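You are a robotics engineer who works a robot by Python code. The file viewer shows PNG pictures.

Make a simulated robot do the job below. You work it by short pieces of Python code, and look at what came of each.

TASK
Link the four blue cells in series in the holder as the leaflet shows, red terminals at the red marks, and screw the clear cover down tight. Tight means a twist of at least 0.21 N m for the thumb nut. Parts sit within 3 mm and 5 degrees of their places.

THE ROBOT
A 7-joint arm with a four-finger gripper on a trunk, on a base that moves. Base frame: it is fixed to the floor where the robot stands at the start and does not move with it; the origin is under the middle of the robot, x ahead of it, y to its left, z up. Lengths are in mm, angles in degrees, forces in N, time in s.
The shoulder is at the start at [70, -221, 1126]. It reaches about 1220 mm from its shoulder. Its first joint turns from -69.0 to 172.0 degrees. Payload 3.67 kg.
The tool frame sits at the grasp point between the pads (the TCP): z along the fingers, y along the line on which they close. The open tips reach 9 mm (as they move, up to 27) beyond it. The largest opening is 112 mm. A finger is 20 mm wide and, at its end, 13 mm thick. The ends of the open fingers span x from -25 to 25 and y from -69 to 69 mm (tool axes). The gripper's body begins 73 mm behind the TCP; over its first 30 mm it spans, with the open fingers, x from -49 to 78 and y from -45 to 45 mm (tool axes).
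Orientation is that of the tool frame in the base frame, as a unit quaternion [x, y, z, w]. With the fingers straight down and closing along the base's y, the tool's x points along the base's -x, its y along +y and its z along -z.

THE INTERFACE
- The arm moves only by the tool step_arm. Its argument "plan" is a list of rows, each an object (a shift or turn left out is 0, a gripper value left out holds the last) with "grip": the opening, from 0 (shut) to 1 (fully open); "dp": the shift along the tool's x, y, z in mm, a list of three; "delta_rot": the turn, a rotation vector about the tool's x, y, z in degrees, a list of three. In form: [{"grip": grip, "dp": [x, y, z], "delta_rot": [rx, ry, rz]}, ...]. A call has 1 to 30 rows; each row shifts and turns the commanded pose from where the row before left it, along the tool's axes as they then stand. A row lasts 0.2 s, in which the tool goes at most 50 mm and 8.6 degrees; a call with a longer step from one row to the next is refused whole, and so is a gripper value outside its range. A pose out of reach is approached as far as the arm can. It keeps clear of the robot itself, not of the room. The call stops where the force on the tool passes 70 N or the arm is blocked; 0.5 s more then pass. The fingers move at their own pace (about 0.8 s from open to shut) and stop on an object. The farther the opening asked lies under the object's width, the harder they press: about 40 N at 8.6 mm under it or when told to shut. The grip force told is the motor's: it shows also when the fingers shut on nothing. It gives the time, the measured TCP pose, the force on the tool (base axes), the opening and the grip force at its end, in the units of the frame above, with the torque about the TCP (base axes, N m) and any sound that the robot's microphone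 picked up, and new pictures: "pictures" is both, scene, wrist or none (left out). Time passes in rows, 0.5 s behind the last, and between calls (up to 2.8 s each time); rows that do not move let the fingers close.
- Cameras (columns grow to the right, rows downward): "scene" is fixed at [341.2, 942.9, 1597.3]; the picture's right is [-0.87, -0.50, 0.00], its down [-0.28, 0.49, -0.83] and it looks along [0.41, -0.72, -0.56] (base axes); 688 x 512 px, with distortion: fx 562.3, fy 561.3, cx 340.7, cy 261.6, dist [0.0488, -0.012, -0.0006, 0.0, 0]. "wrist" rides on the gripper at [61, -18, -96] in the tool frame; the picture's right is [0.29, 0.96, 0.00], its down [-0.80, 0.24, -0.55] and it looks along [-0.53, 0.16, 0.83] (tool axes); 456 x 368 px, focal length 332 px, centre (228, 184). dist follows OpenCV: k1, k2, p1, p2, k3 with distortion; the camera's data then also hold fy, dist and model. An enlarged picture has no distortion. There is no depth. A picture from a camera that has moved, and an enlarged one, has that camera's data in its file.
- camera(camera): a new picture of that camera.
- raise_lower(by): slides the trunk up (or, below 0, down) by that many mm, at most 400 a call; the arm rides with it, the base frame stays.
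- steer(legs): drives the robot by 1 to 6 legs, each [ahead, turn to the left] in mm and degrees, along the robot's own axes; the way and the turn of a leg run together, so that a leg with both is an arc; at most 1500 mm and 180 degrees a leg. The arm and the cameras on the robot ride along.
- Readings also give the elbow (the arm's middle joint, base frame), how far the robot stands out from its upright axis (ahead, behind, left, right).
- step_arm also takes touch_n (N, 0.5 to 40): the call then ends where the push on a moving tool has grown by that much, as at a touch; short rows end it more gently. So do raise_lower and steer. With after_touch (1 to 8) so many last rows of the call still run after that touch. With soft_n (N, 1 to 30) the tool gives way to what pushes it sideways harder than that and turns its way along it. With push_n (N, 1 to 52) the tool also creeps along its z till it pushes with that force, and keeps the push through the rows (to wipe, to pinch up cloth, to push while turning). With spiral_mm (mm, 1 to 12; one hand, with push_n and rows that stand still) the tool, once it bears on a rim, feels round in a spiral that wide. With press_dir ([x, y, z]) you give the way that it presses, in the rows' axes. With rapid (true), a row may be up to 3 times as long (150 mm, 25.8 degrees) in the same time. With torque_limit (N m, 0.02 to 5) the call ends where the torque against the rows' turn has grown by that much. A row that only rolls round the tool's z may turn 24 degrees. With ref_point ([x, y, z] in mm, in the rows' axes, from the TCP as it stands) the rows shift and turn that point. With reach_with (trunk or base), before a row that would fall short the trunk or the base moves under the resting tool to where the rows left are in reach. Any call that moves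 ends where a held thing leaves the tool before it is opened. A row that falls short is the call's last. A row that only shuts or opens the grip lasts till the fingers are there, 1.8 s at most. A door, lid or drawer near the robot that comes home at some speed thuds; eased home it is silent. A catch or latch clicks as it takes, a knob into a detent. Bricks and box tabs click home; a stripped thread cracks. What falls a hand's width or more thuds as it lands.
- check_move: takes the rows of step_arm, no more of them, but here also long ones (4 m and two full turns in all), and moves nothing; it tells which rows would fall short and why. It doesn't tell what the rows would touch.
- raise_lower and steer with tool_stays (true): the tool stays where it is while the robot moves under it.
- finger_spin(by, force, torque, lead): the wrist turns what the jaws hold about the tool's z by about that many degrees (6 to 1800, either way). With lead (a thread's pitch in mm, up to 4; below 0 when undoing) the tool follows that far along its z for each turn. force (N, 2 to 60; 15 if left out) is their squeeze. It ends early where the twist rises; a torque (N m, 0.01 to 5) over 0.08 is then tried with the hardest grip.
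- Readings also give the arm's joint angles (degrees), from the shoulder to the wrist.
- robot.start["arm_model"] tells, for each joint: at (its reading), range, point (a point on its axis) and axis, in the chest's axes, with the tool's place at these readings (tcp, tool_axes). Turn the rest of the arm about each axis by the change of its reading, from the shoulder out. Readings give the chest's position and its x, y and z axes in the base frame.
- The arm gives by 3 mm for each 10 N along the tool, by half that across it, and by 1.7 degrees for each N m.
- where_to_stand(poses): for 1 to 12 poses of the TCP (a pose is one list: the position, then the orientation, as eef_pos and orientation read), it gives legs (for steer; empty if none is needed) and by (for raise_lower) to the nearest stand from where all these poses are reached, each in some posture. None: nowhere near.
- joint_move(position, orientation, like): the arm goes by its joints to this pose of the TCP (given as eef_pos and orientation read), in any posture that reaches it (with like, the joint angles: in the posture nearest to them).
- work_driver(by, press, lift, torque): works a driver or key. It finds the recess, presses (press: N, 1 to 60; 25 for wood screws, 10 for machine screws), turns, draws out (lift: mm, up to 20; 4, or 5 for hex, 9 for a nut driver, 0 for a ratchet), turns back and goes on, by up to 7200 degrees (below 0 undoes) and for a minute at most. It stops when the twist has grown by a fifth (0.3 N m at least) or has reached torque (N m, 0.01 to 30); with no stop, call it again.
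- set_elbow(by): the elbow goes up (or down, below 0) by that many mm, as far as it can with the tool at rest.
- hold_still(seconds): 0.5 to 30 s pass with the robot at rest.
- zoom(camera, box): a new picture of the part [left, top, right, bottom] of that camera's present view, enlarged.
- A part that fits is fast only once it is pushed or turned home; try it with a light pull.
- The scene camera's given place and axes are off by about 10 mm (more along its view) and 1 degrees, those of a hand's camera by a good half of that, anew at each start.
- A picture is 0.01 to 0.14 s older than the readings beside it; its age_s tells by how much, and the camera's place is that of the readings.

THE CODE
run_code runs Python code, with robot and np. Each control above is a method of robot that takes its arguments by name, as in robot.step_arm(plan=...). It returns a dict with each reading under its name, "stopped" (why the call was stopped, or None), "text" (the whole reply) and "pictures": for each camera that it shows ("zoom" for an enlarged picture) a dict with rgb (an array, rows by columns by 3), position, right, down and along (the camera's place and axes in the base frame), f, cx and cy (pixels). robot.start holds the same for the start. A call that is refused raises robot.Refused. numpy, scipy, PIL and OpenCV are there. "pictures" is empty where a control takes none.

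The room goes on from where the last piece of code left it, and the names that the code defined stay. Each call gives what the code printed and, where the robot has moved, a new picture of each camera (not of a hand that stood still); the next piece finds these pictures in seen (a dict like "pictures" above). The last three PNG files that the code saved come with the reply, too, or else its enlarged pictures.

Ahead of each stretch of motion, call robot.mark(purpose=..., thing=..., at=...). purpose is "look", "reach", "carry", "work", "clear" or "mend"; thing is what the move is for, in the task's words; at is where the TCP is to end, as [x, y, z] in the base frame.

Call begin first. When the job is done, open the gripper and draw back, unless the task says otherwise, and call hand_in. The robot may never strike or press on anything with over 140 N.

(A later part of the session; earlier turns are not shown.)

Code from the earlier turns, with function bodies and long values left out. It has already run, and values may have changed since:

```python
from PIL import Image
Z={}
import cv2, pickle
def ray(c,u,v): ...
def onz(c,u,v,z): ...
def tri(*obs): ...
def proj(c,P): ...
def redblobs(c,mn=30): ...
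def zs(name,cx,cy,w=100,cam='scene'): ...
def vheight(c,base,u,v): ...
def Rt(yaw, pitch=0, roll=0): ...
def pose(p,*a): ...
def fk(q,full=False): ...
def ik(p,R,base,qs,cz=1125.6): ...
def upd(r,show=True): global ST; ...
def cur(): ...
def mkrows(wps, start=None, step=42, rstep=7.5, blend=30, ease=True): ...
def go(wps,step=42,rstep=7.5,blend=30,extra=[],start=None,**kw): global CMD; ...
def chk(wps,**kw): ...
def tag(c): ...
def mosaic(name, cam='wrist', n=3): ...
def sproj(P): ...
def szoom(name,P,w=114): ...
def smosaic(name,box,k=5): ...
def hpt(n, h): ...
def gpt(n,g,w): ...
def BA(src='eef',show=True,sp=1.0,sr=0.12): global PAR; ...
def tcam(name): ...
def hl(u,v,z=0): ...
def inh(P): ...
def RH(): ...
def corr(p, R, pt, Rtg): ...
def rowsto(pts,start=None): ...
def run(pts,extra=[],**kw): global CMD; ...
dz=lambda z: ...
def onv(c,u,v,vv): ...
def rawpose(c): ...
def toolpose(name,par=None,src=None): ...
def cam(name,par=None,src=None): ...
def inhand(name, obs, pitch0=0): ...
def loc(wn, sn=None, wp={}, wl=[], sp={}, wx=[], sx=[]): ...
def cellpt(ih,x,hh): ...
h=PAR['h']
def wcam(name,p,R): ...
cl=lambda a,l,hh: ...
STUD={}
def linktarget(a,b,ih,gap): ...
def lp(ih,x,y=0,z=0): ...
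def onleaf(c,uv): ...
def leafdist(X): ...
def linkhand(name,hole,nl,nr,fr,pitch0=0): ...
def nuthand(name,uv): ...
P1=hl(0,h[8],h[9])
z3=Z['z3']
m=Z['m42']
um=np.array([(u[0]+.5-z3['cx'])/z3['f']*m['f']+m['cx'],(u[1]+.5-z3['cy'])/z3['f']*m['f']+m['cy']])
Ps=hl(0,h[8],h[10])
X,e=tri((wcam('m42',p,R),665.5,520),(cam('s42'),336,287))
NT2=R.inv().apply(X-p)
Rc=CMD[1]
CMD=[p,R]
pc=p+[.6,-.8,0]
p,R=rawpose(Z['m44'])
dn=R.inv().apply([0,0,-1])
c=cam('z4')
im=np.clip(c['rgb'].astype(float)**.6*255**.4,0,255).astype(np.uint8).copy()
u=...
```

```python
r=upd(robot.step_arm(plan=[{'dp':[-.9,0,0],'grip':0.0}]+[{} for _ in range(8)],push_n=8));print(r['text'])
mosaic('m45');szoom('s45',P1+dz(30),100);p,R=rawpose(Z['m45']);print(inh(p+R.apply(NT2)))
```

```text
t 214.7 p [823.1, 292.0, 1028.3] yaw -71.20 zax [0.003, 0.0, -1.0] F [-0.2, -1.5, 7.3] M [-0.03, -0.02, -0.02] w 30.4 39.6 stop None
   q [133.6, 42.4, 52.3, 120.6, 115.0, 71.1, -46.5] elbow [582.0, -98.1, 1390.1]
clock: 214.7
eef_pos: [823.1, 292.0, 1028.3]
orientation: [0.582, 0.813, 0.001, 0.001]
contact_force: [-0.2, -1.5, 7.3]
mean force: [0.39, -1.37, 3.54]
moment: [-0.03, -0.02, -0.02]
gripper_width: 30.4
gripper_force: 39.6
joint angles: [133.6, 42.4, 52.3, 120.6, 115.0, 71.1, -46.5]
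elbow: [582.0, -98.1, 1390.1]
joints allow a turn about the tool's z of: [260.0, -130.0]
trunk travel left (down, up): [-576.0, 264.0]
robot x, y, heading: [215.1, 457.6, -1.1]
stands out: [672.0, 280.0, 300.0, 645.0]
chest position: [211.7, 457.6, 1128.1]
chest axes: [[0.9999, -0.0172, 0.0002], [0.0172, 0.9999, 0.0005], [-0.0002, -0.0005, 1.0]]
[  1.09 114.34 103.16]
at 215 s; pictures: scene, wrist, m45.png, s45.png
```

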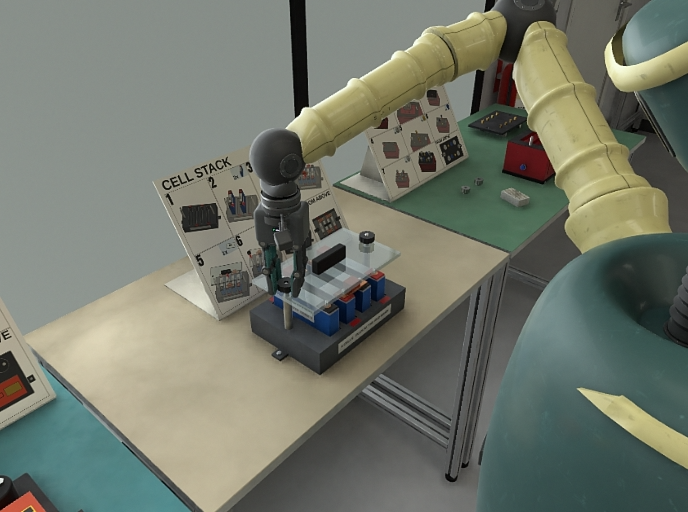

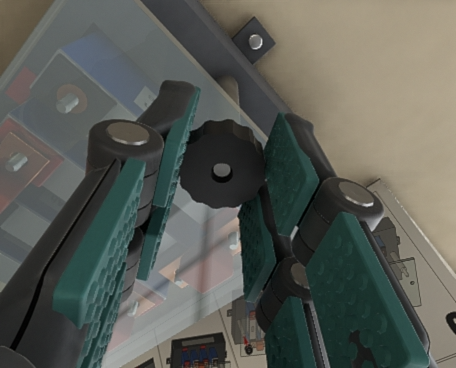

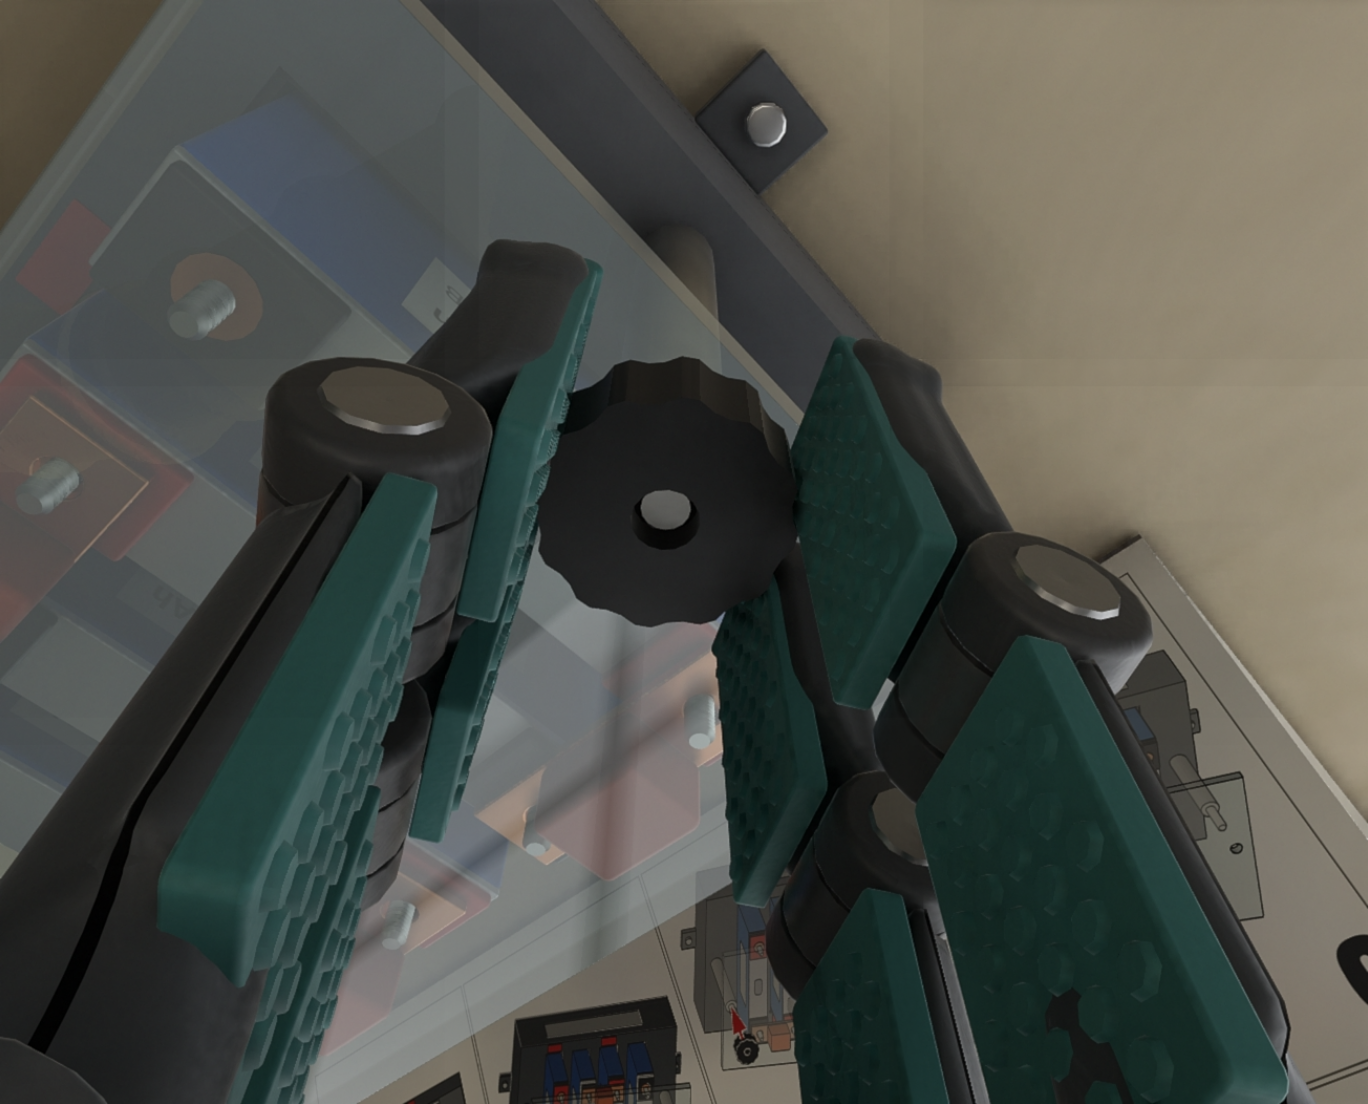

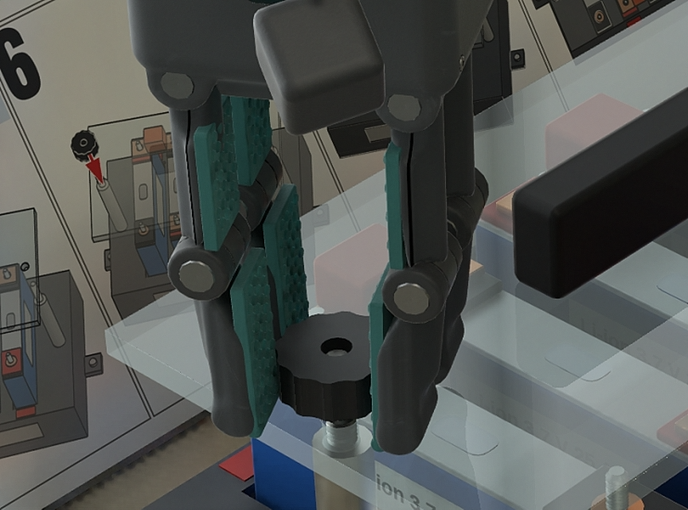

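```python
robot.mark(purpose='work',thing='thumb nut on the left post (screw down)',at=[float(x) for x in hl(0,h[8],111)])
r=upd(robot.step_arm(plan=[{'delta_rot':[0,0,8],'grip':0.0} for _ in range(15)],push_n=3,ref_point=[1.4,0,0],torque_limit=0.2))
fz=r['contact_force'][2]
if not r['stopped']:
    r=upd(robot.step_arm(plan=[{'grip':41/112},{'dp':[1.3,0,-1.2],'delta_rot':[0,0,-8]}]+[{'delta_rot':[0,0,-21.5]} for _ in range(5)]))
mosaic('m46');szoom('s46',P1+dz(30),100);p,R=rawpose(Z['m46']);print(inh(p))
```

```text
t 218.1 p [819.2, 293.2, 1027.6] yaw 168.98 zax [-0.002, -0.002, -1.0] F [-1.6, 0.5, 1.2] M [-0.02, 0.03, 0.04] w 30.4 39.5 stop None
   q [146.9, 30.9, 34.2, 120.8, 127.6, 56.8, 64.1] elbow [552.5, -18.0, 1493.8]
t 220.2 p [822.2, 294.7, 1027.7] yaw -75.21 zax [-0.001, -0.004, -1.0] F [0.5, 0.6, 0.0] M [0.01, 0.02, 0.0] w 41.5 0.0 stop None
   q [133.4, 42.1, 52.6, 120.5, 115.0, 71.4, -41.9] elbow [581.7, -99.4, 1389.0]
[  0.5  115.41 116.38]
at 220 s; pictures: scene, wrist, m46.png, s46.png
```

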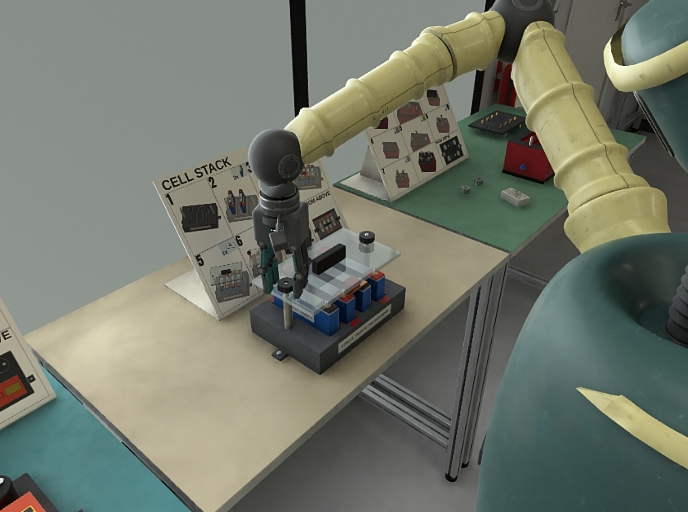

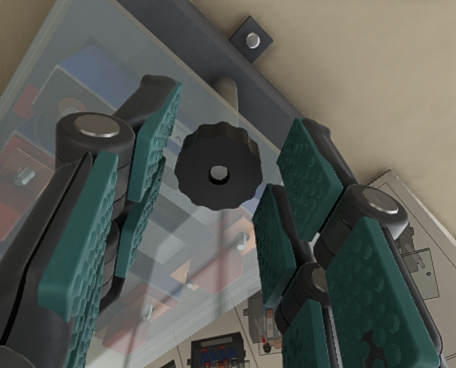

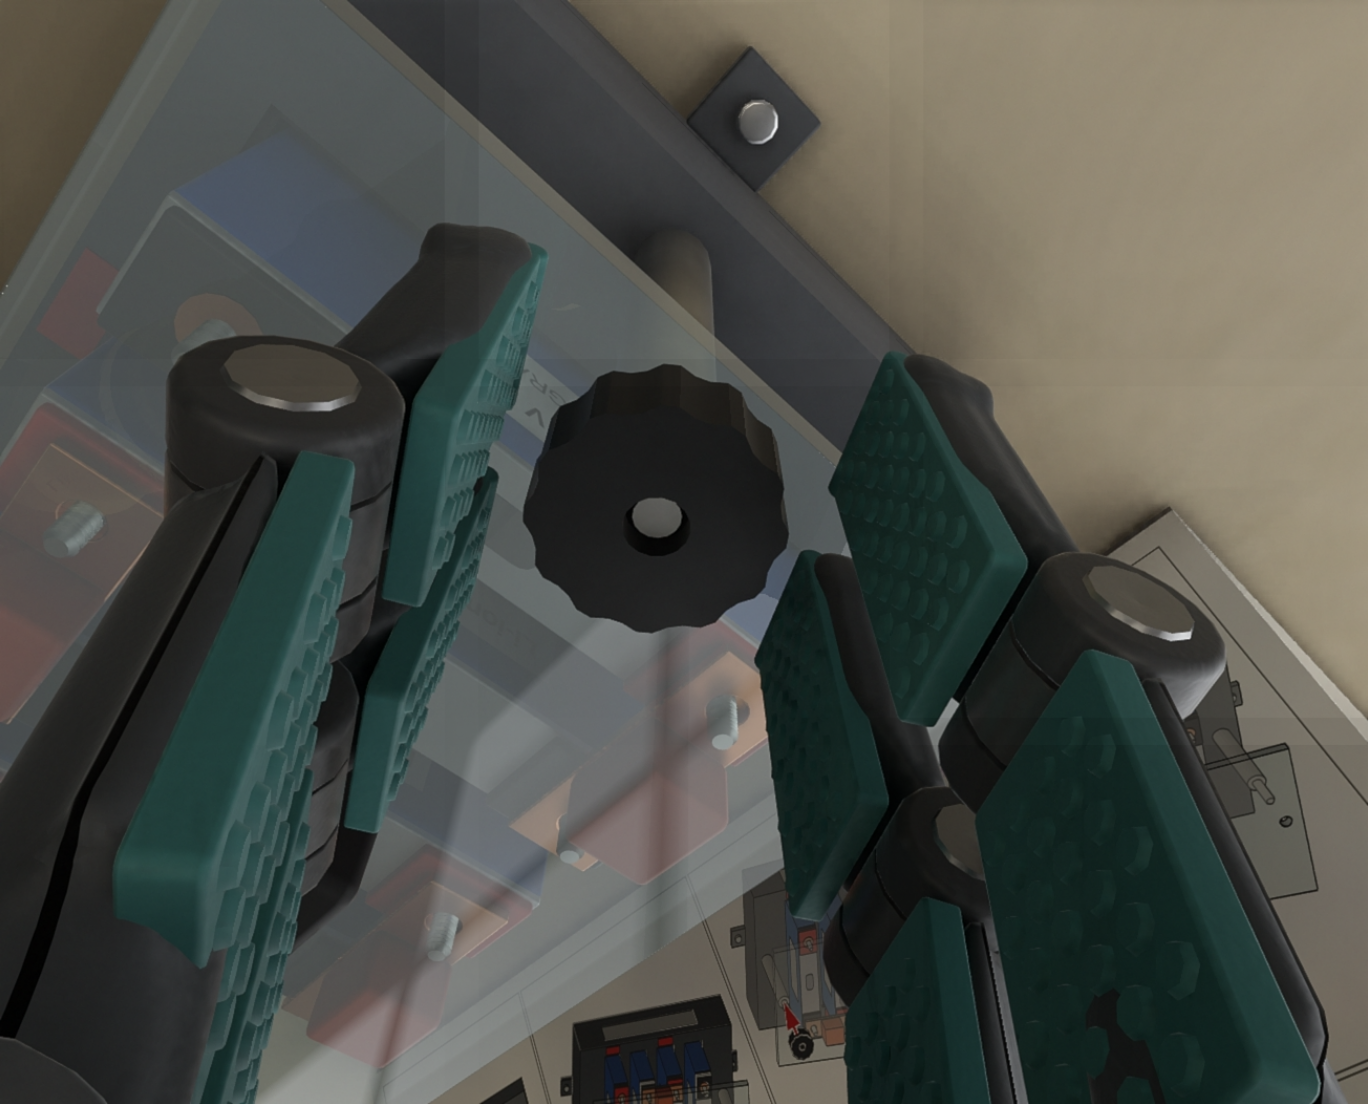

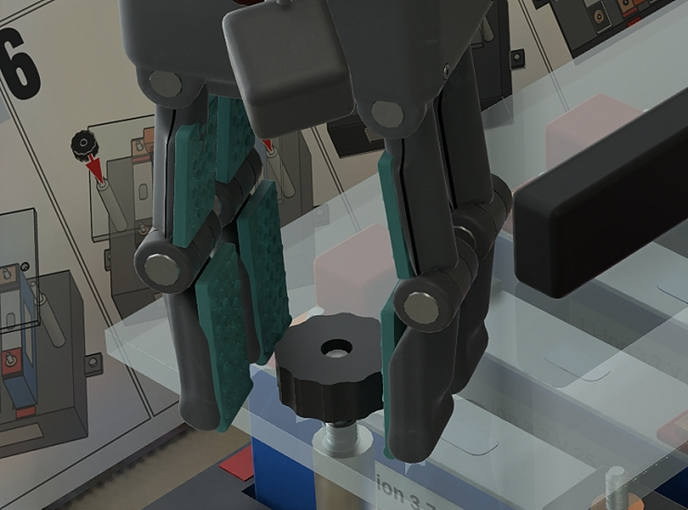

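```python
print('nut top',inh(vheight(cam('s46'),P1,337.5,348)))
r=upd(robot.finger_spin(by=1800,lead=1.25,force=15,torque=0.32));print(r['text'])
mosaic('m47');szoom('s47',P1+dz(30),100);p,R=rawpose(Z['m47']);print(inh(p))
```

```text
nut top [ -0.06 113.93 102.49]
t 278.4 p [819.9, 293.0, 1023.9] yaw -150.93 zax [0.002, -0.006, -1.0] F [0.5, 0.2, 0.4] M [-0.06, -0.02, -0.04] w 43.8 0.1 stop the twist at the wrist rose to the torque asked for
   q [137.7, 39.2, 46.6, 120.9, 117.5, 66.8, 31.8] elbow [573.3, -77.4, 1420.3]
clock: 278.4
eef_pos: [819.9, 293.0, 1023.9]
orientation: [0.968, 0.251, 0.0, 0.003]
contact_force: [0.5, 0.2, 0.4]
mean force: [-0.11, 0.92, -0.01]
moment: [-0.06, -0.02, -0.04]
gripper_width: 43.8
gripper_force: 0.1
joint angles: [137.7, 39.2, 46.6, 120.9, 117.5, 66.8, 31.8]
elbow: [573.3, -77.4, 1420.3]
trunk travel left (down, up): [-576.0, 264.0]
robot x, y, heading: [215.0, 457.6, -1.1]
stands out: [678.0, 280.0, 300.0, 625.0]
chest position: [211.9, 457.8, 1128.1]
chest axes: [[0.9999, -0.0172, 0.0], [0.0172, 0.9999, 0.0004], [0.0, -0.0004, 1.0]]
fingers rolled: 1333.0
strokes: 10
stopped: the twist at the wrist rose to the torque asked for
[ -1.22 113.97 112.04]
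at 278 s; pictures: scene, wrist, m47.png, s47.png
```

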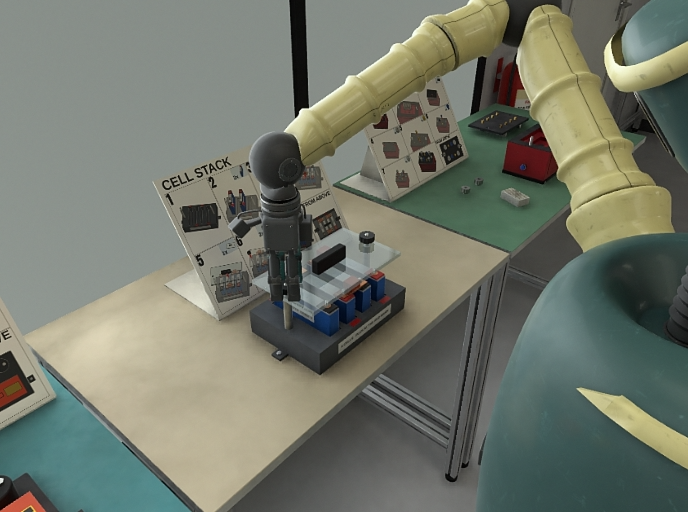

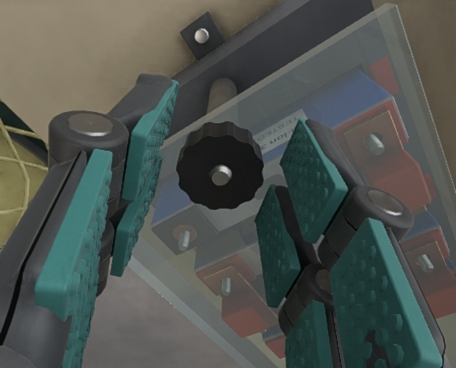

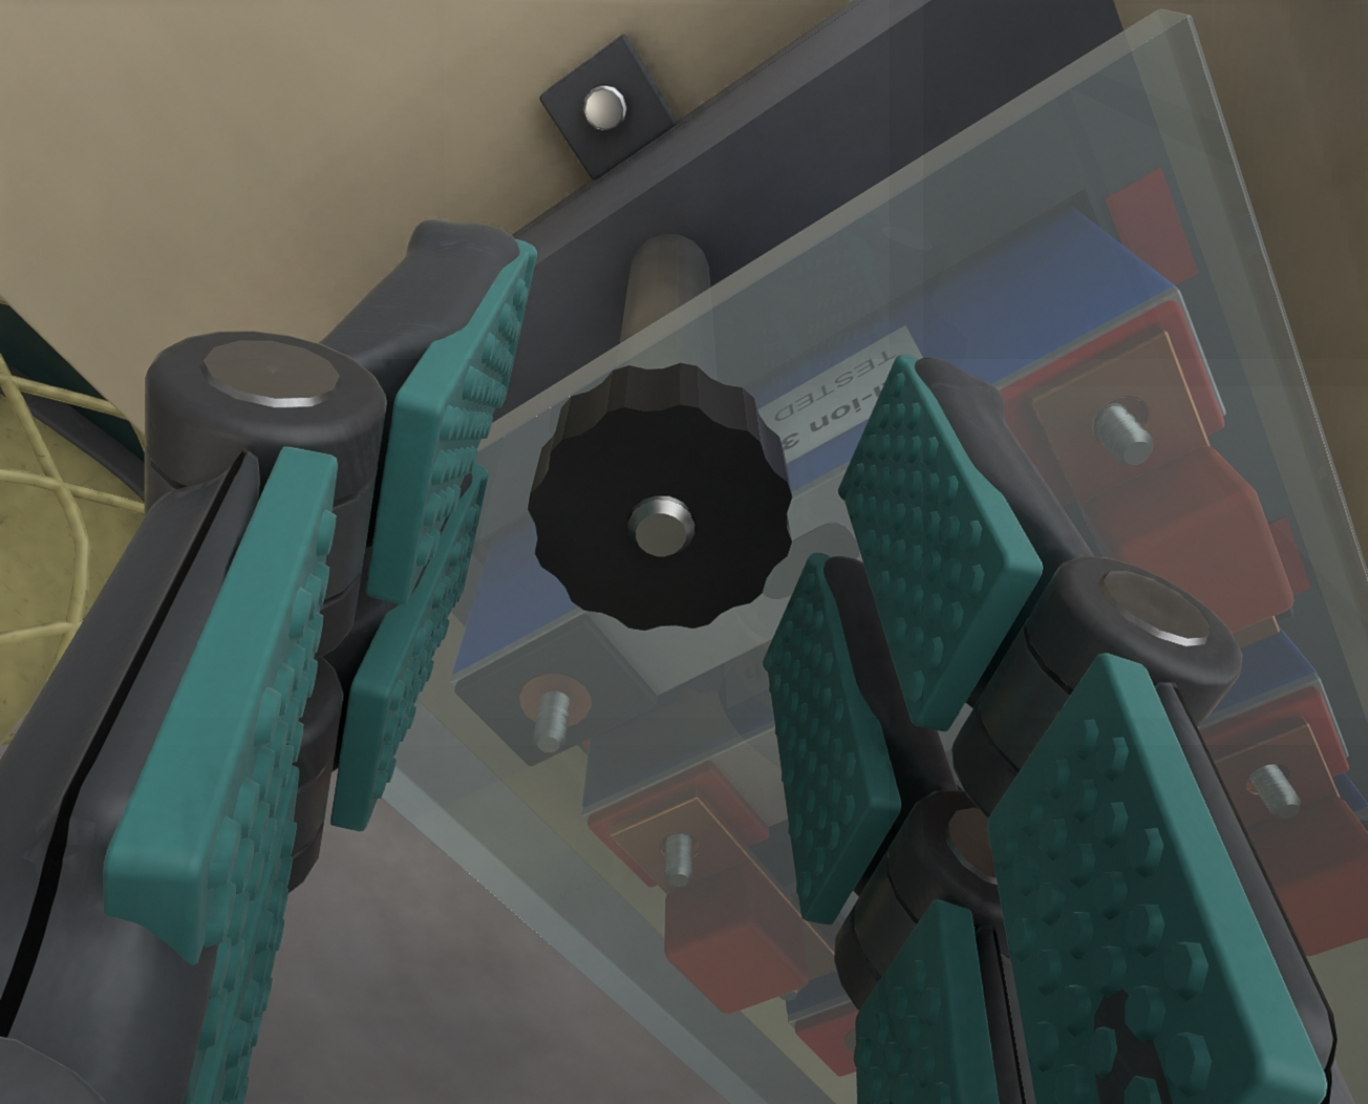

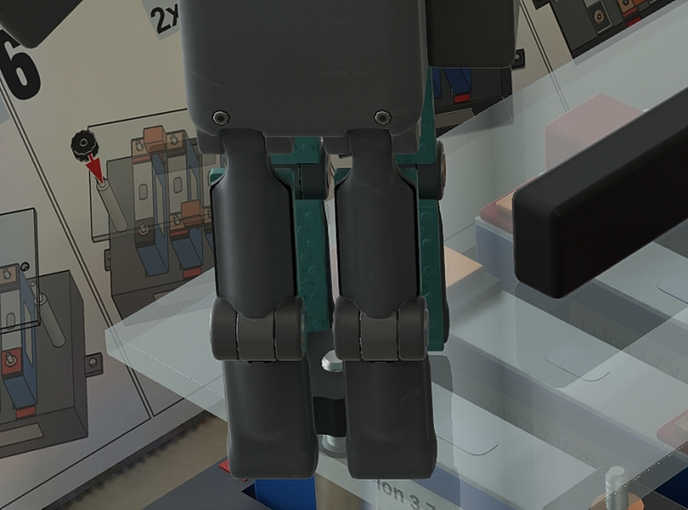

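```python
p0,R0=cur();CMD=[p0,R0]
end=p0+[-50,30,165]
robot.mark(purpose='clear',thing='thumb nut and clear cover',at=[float(x) for x in end])
go([(p0+dz(45),R0,56),(end,R0,112)],step=36,blend=20)
mosaic('m48');c=smosaic('s48',[240,200,430,380]);c=cam('s48')
outs=[]
for nm,v in [('z6',h[8]),('z7',-h[8])]:
    szoom(nm,hl(0,v,88),45);c=cam(nm);im=np.clip(c['rgb'].astype(float)**.6*255**.4,0,255).astype(np.uint8).copy()
    for a in np.linspace(0,6.28,40):
        for rr,zz,col in [(16,97.2,(255,0,0)),(16,85.2,(0,255,0))]:
            u=proj(c,hl(rr*np.cos(a),v+rr*np.sin(a),zz));cv2.circle(im,(int(u[0]),int(u[1])),1,col,-1)
    outs.append(im)
import os
for f in ['z6.png','z7.png']: os.remove(f)
Image.fromarray(np.hstack(outs)).save('nuts.png')
```

```text
t 280.0 p [771.3, 323.6, 1190.0] yaw -151.04 zax [0.002, -0.006, -1.0] F [0.3, 0.0, 0.1] M [0.0, 0.01, 0.0] w 111.5 0.0 stop None
   q [149.2, 38.8, 54.5, 118.5, 131.6, 79.0, 30.9] elbow [506.4, -69.5, 1482.7]
   rows 6 err [1.4 0.6 1.1] [ 0.   -0.   -0.11]
at 280 s; pictures: scene, wrist, m48.png, s48.png, nuts.png
```

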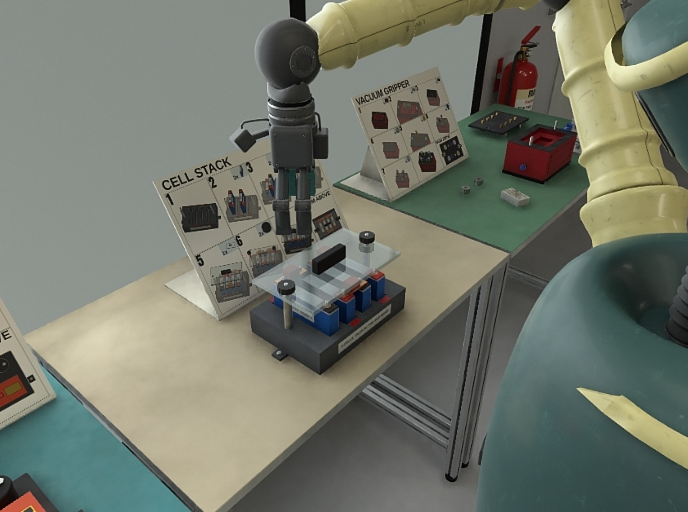

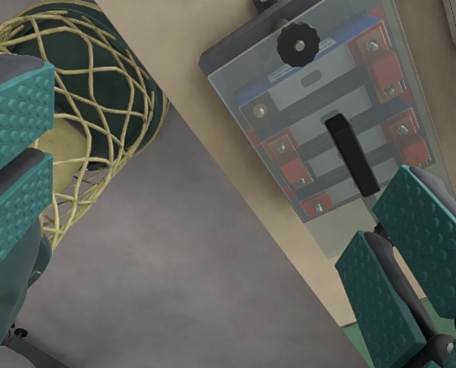

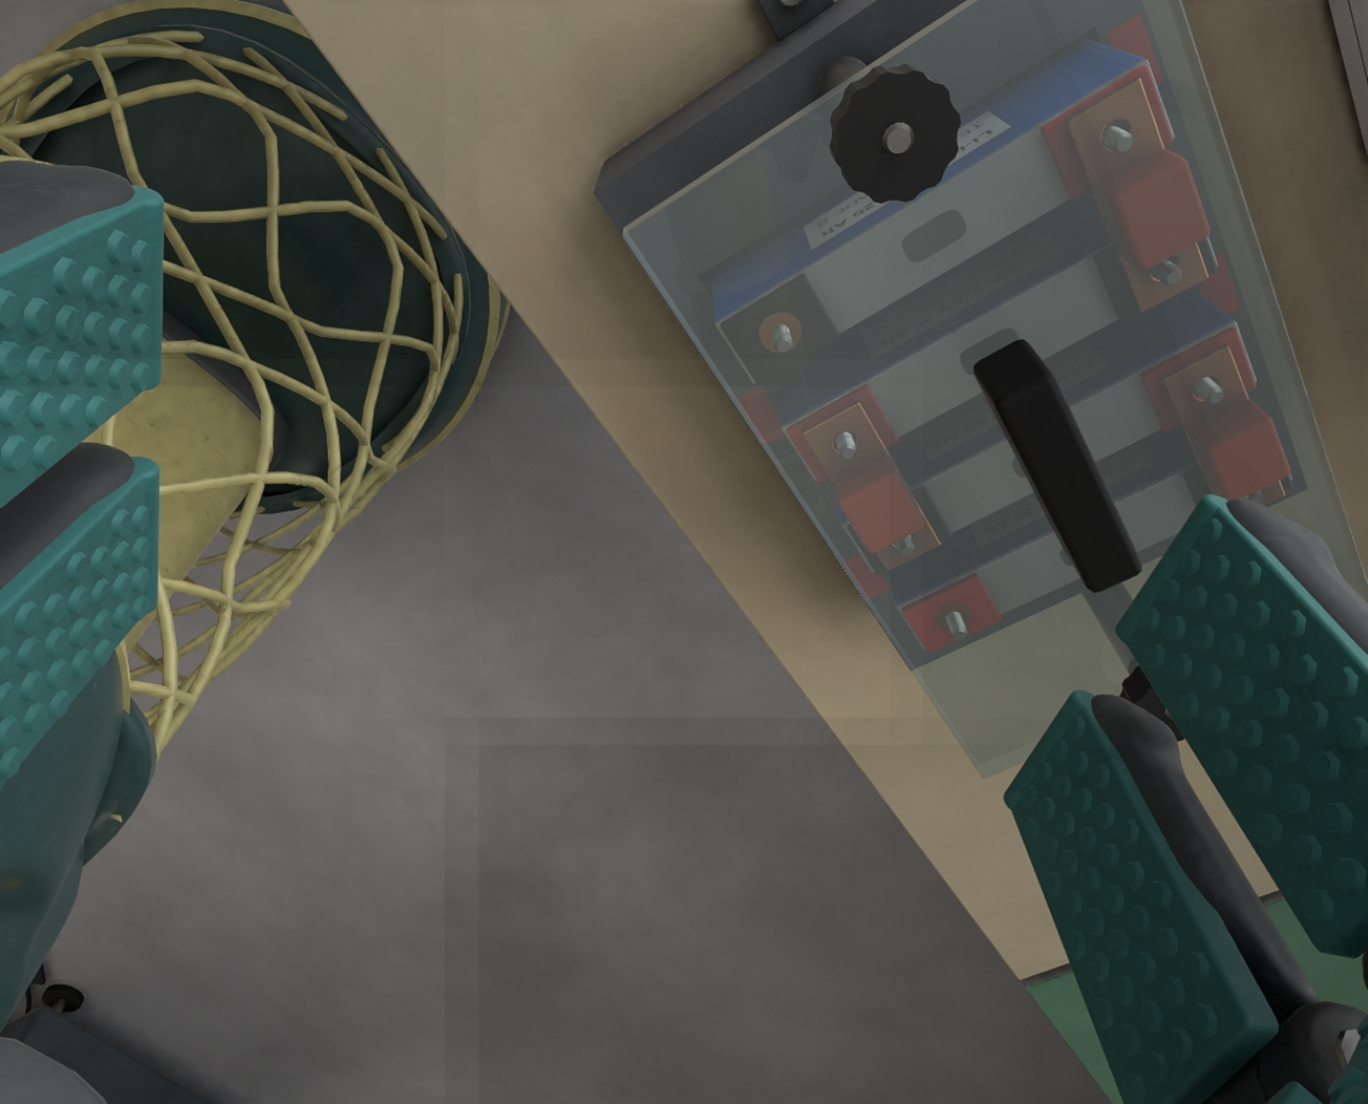

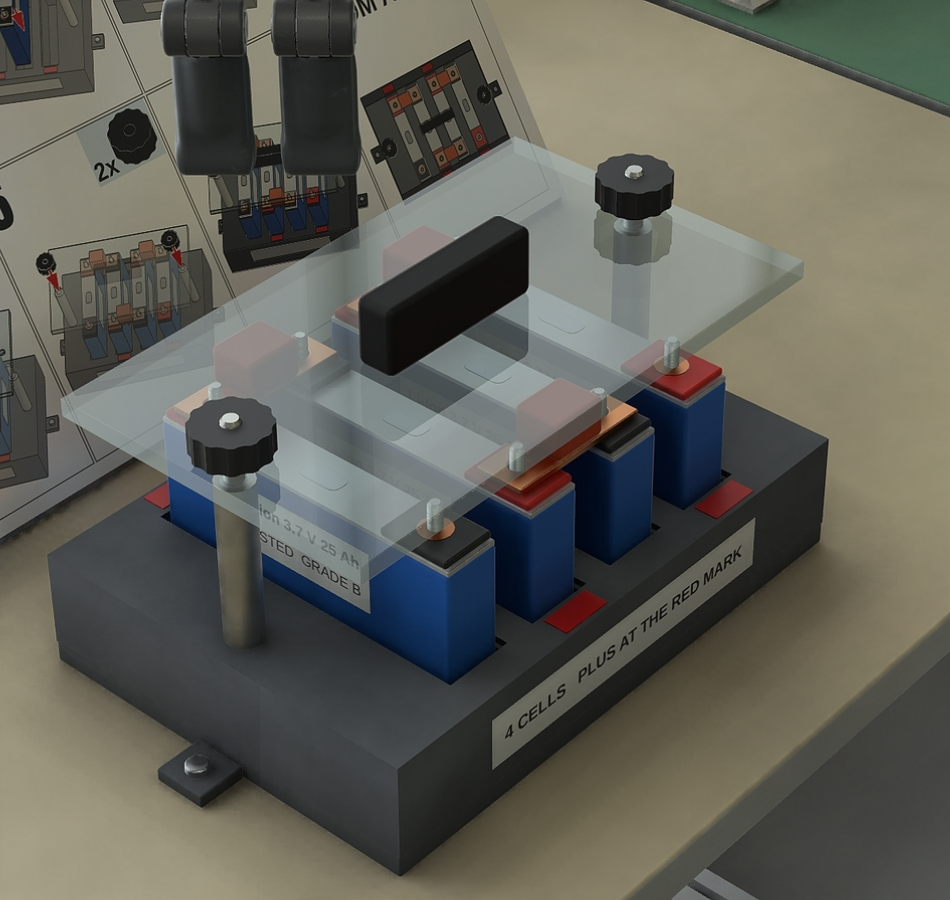

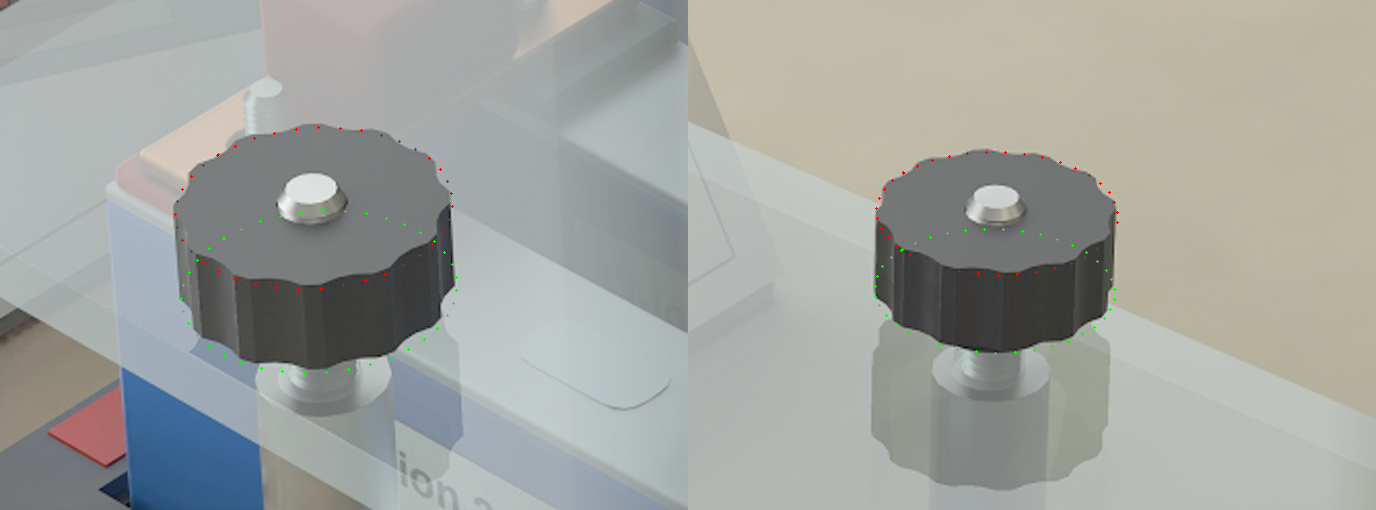

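Request:
hand_in()

```text
Handed in.
```

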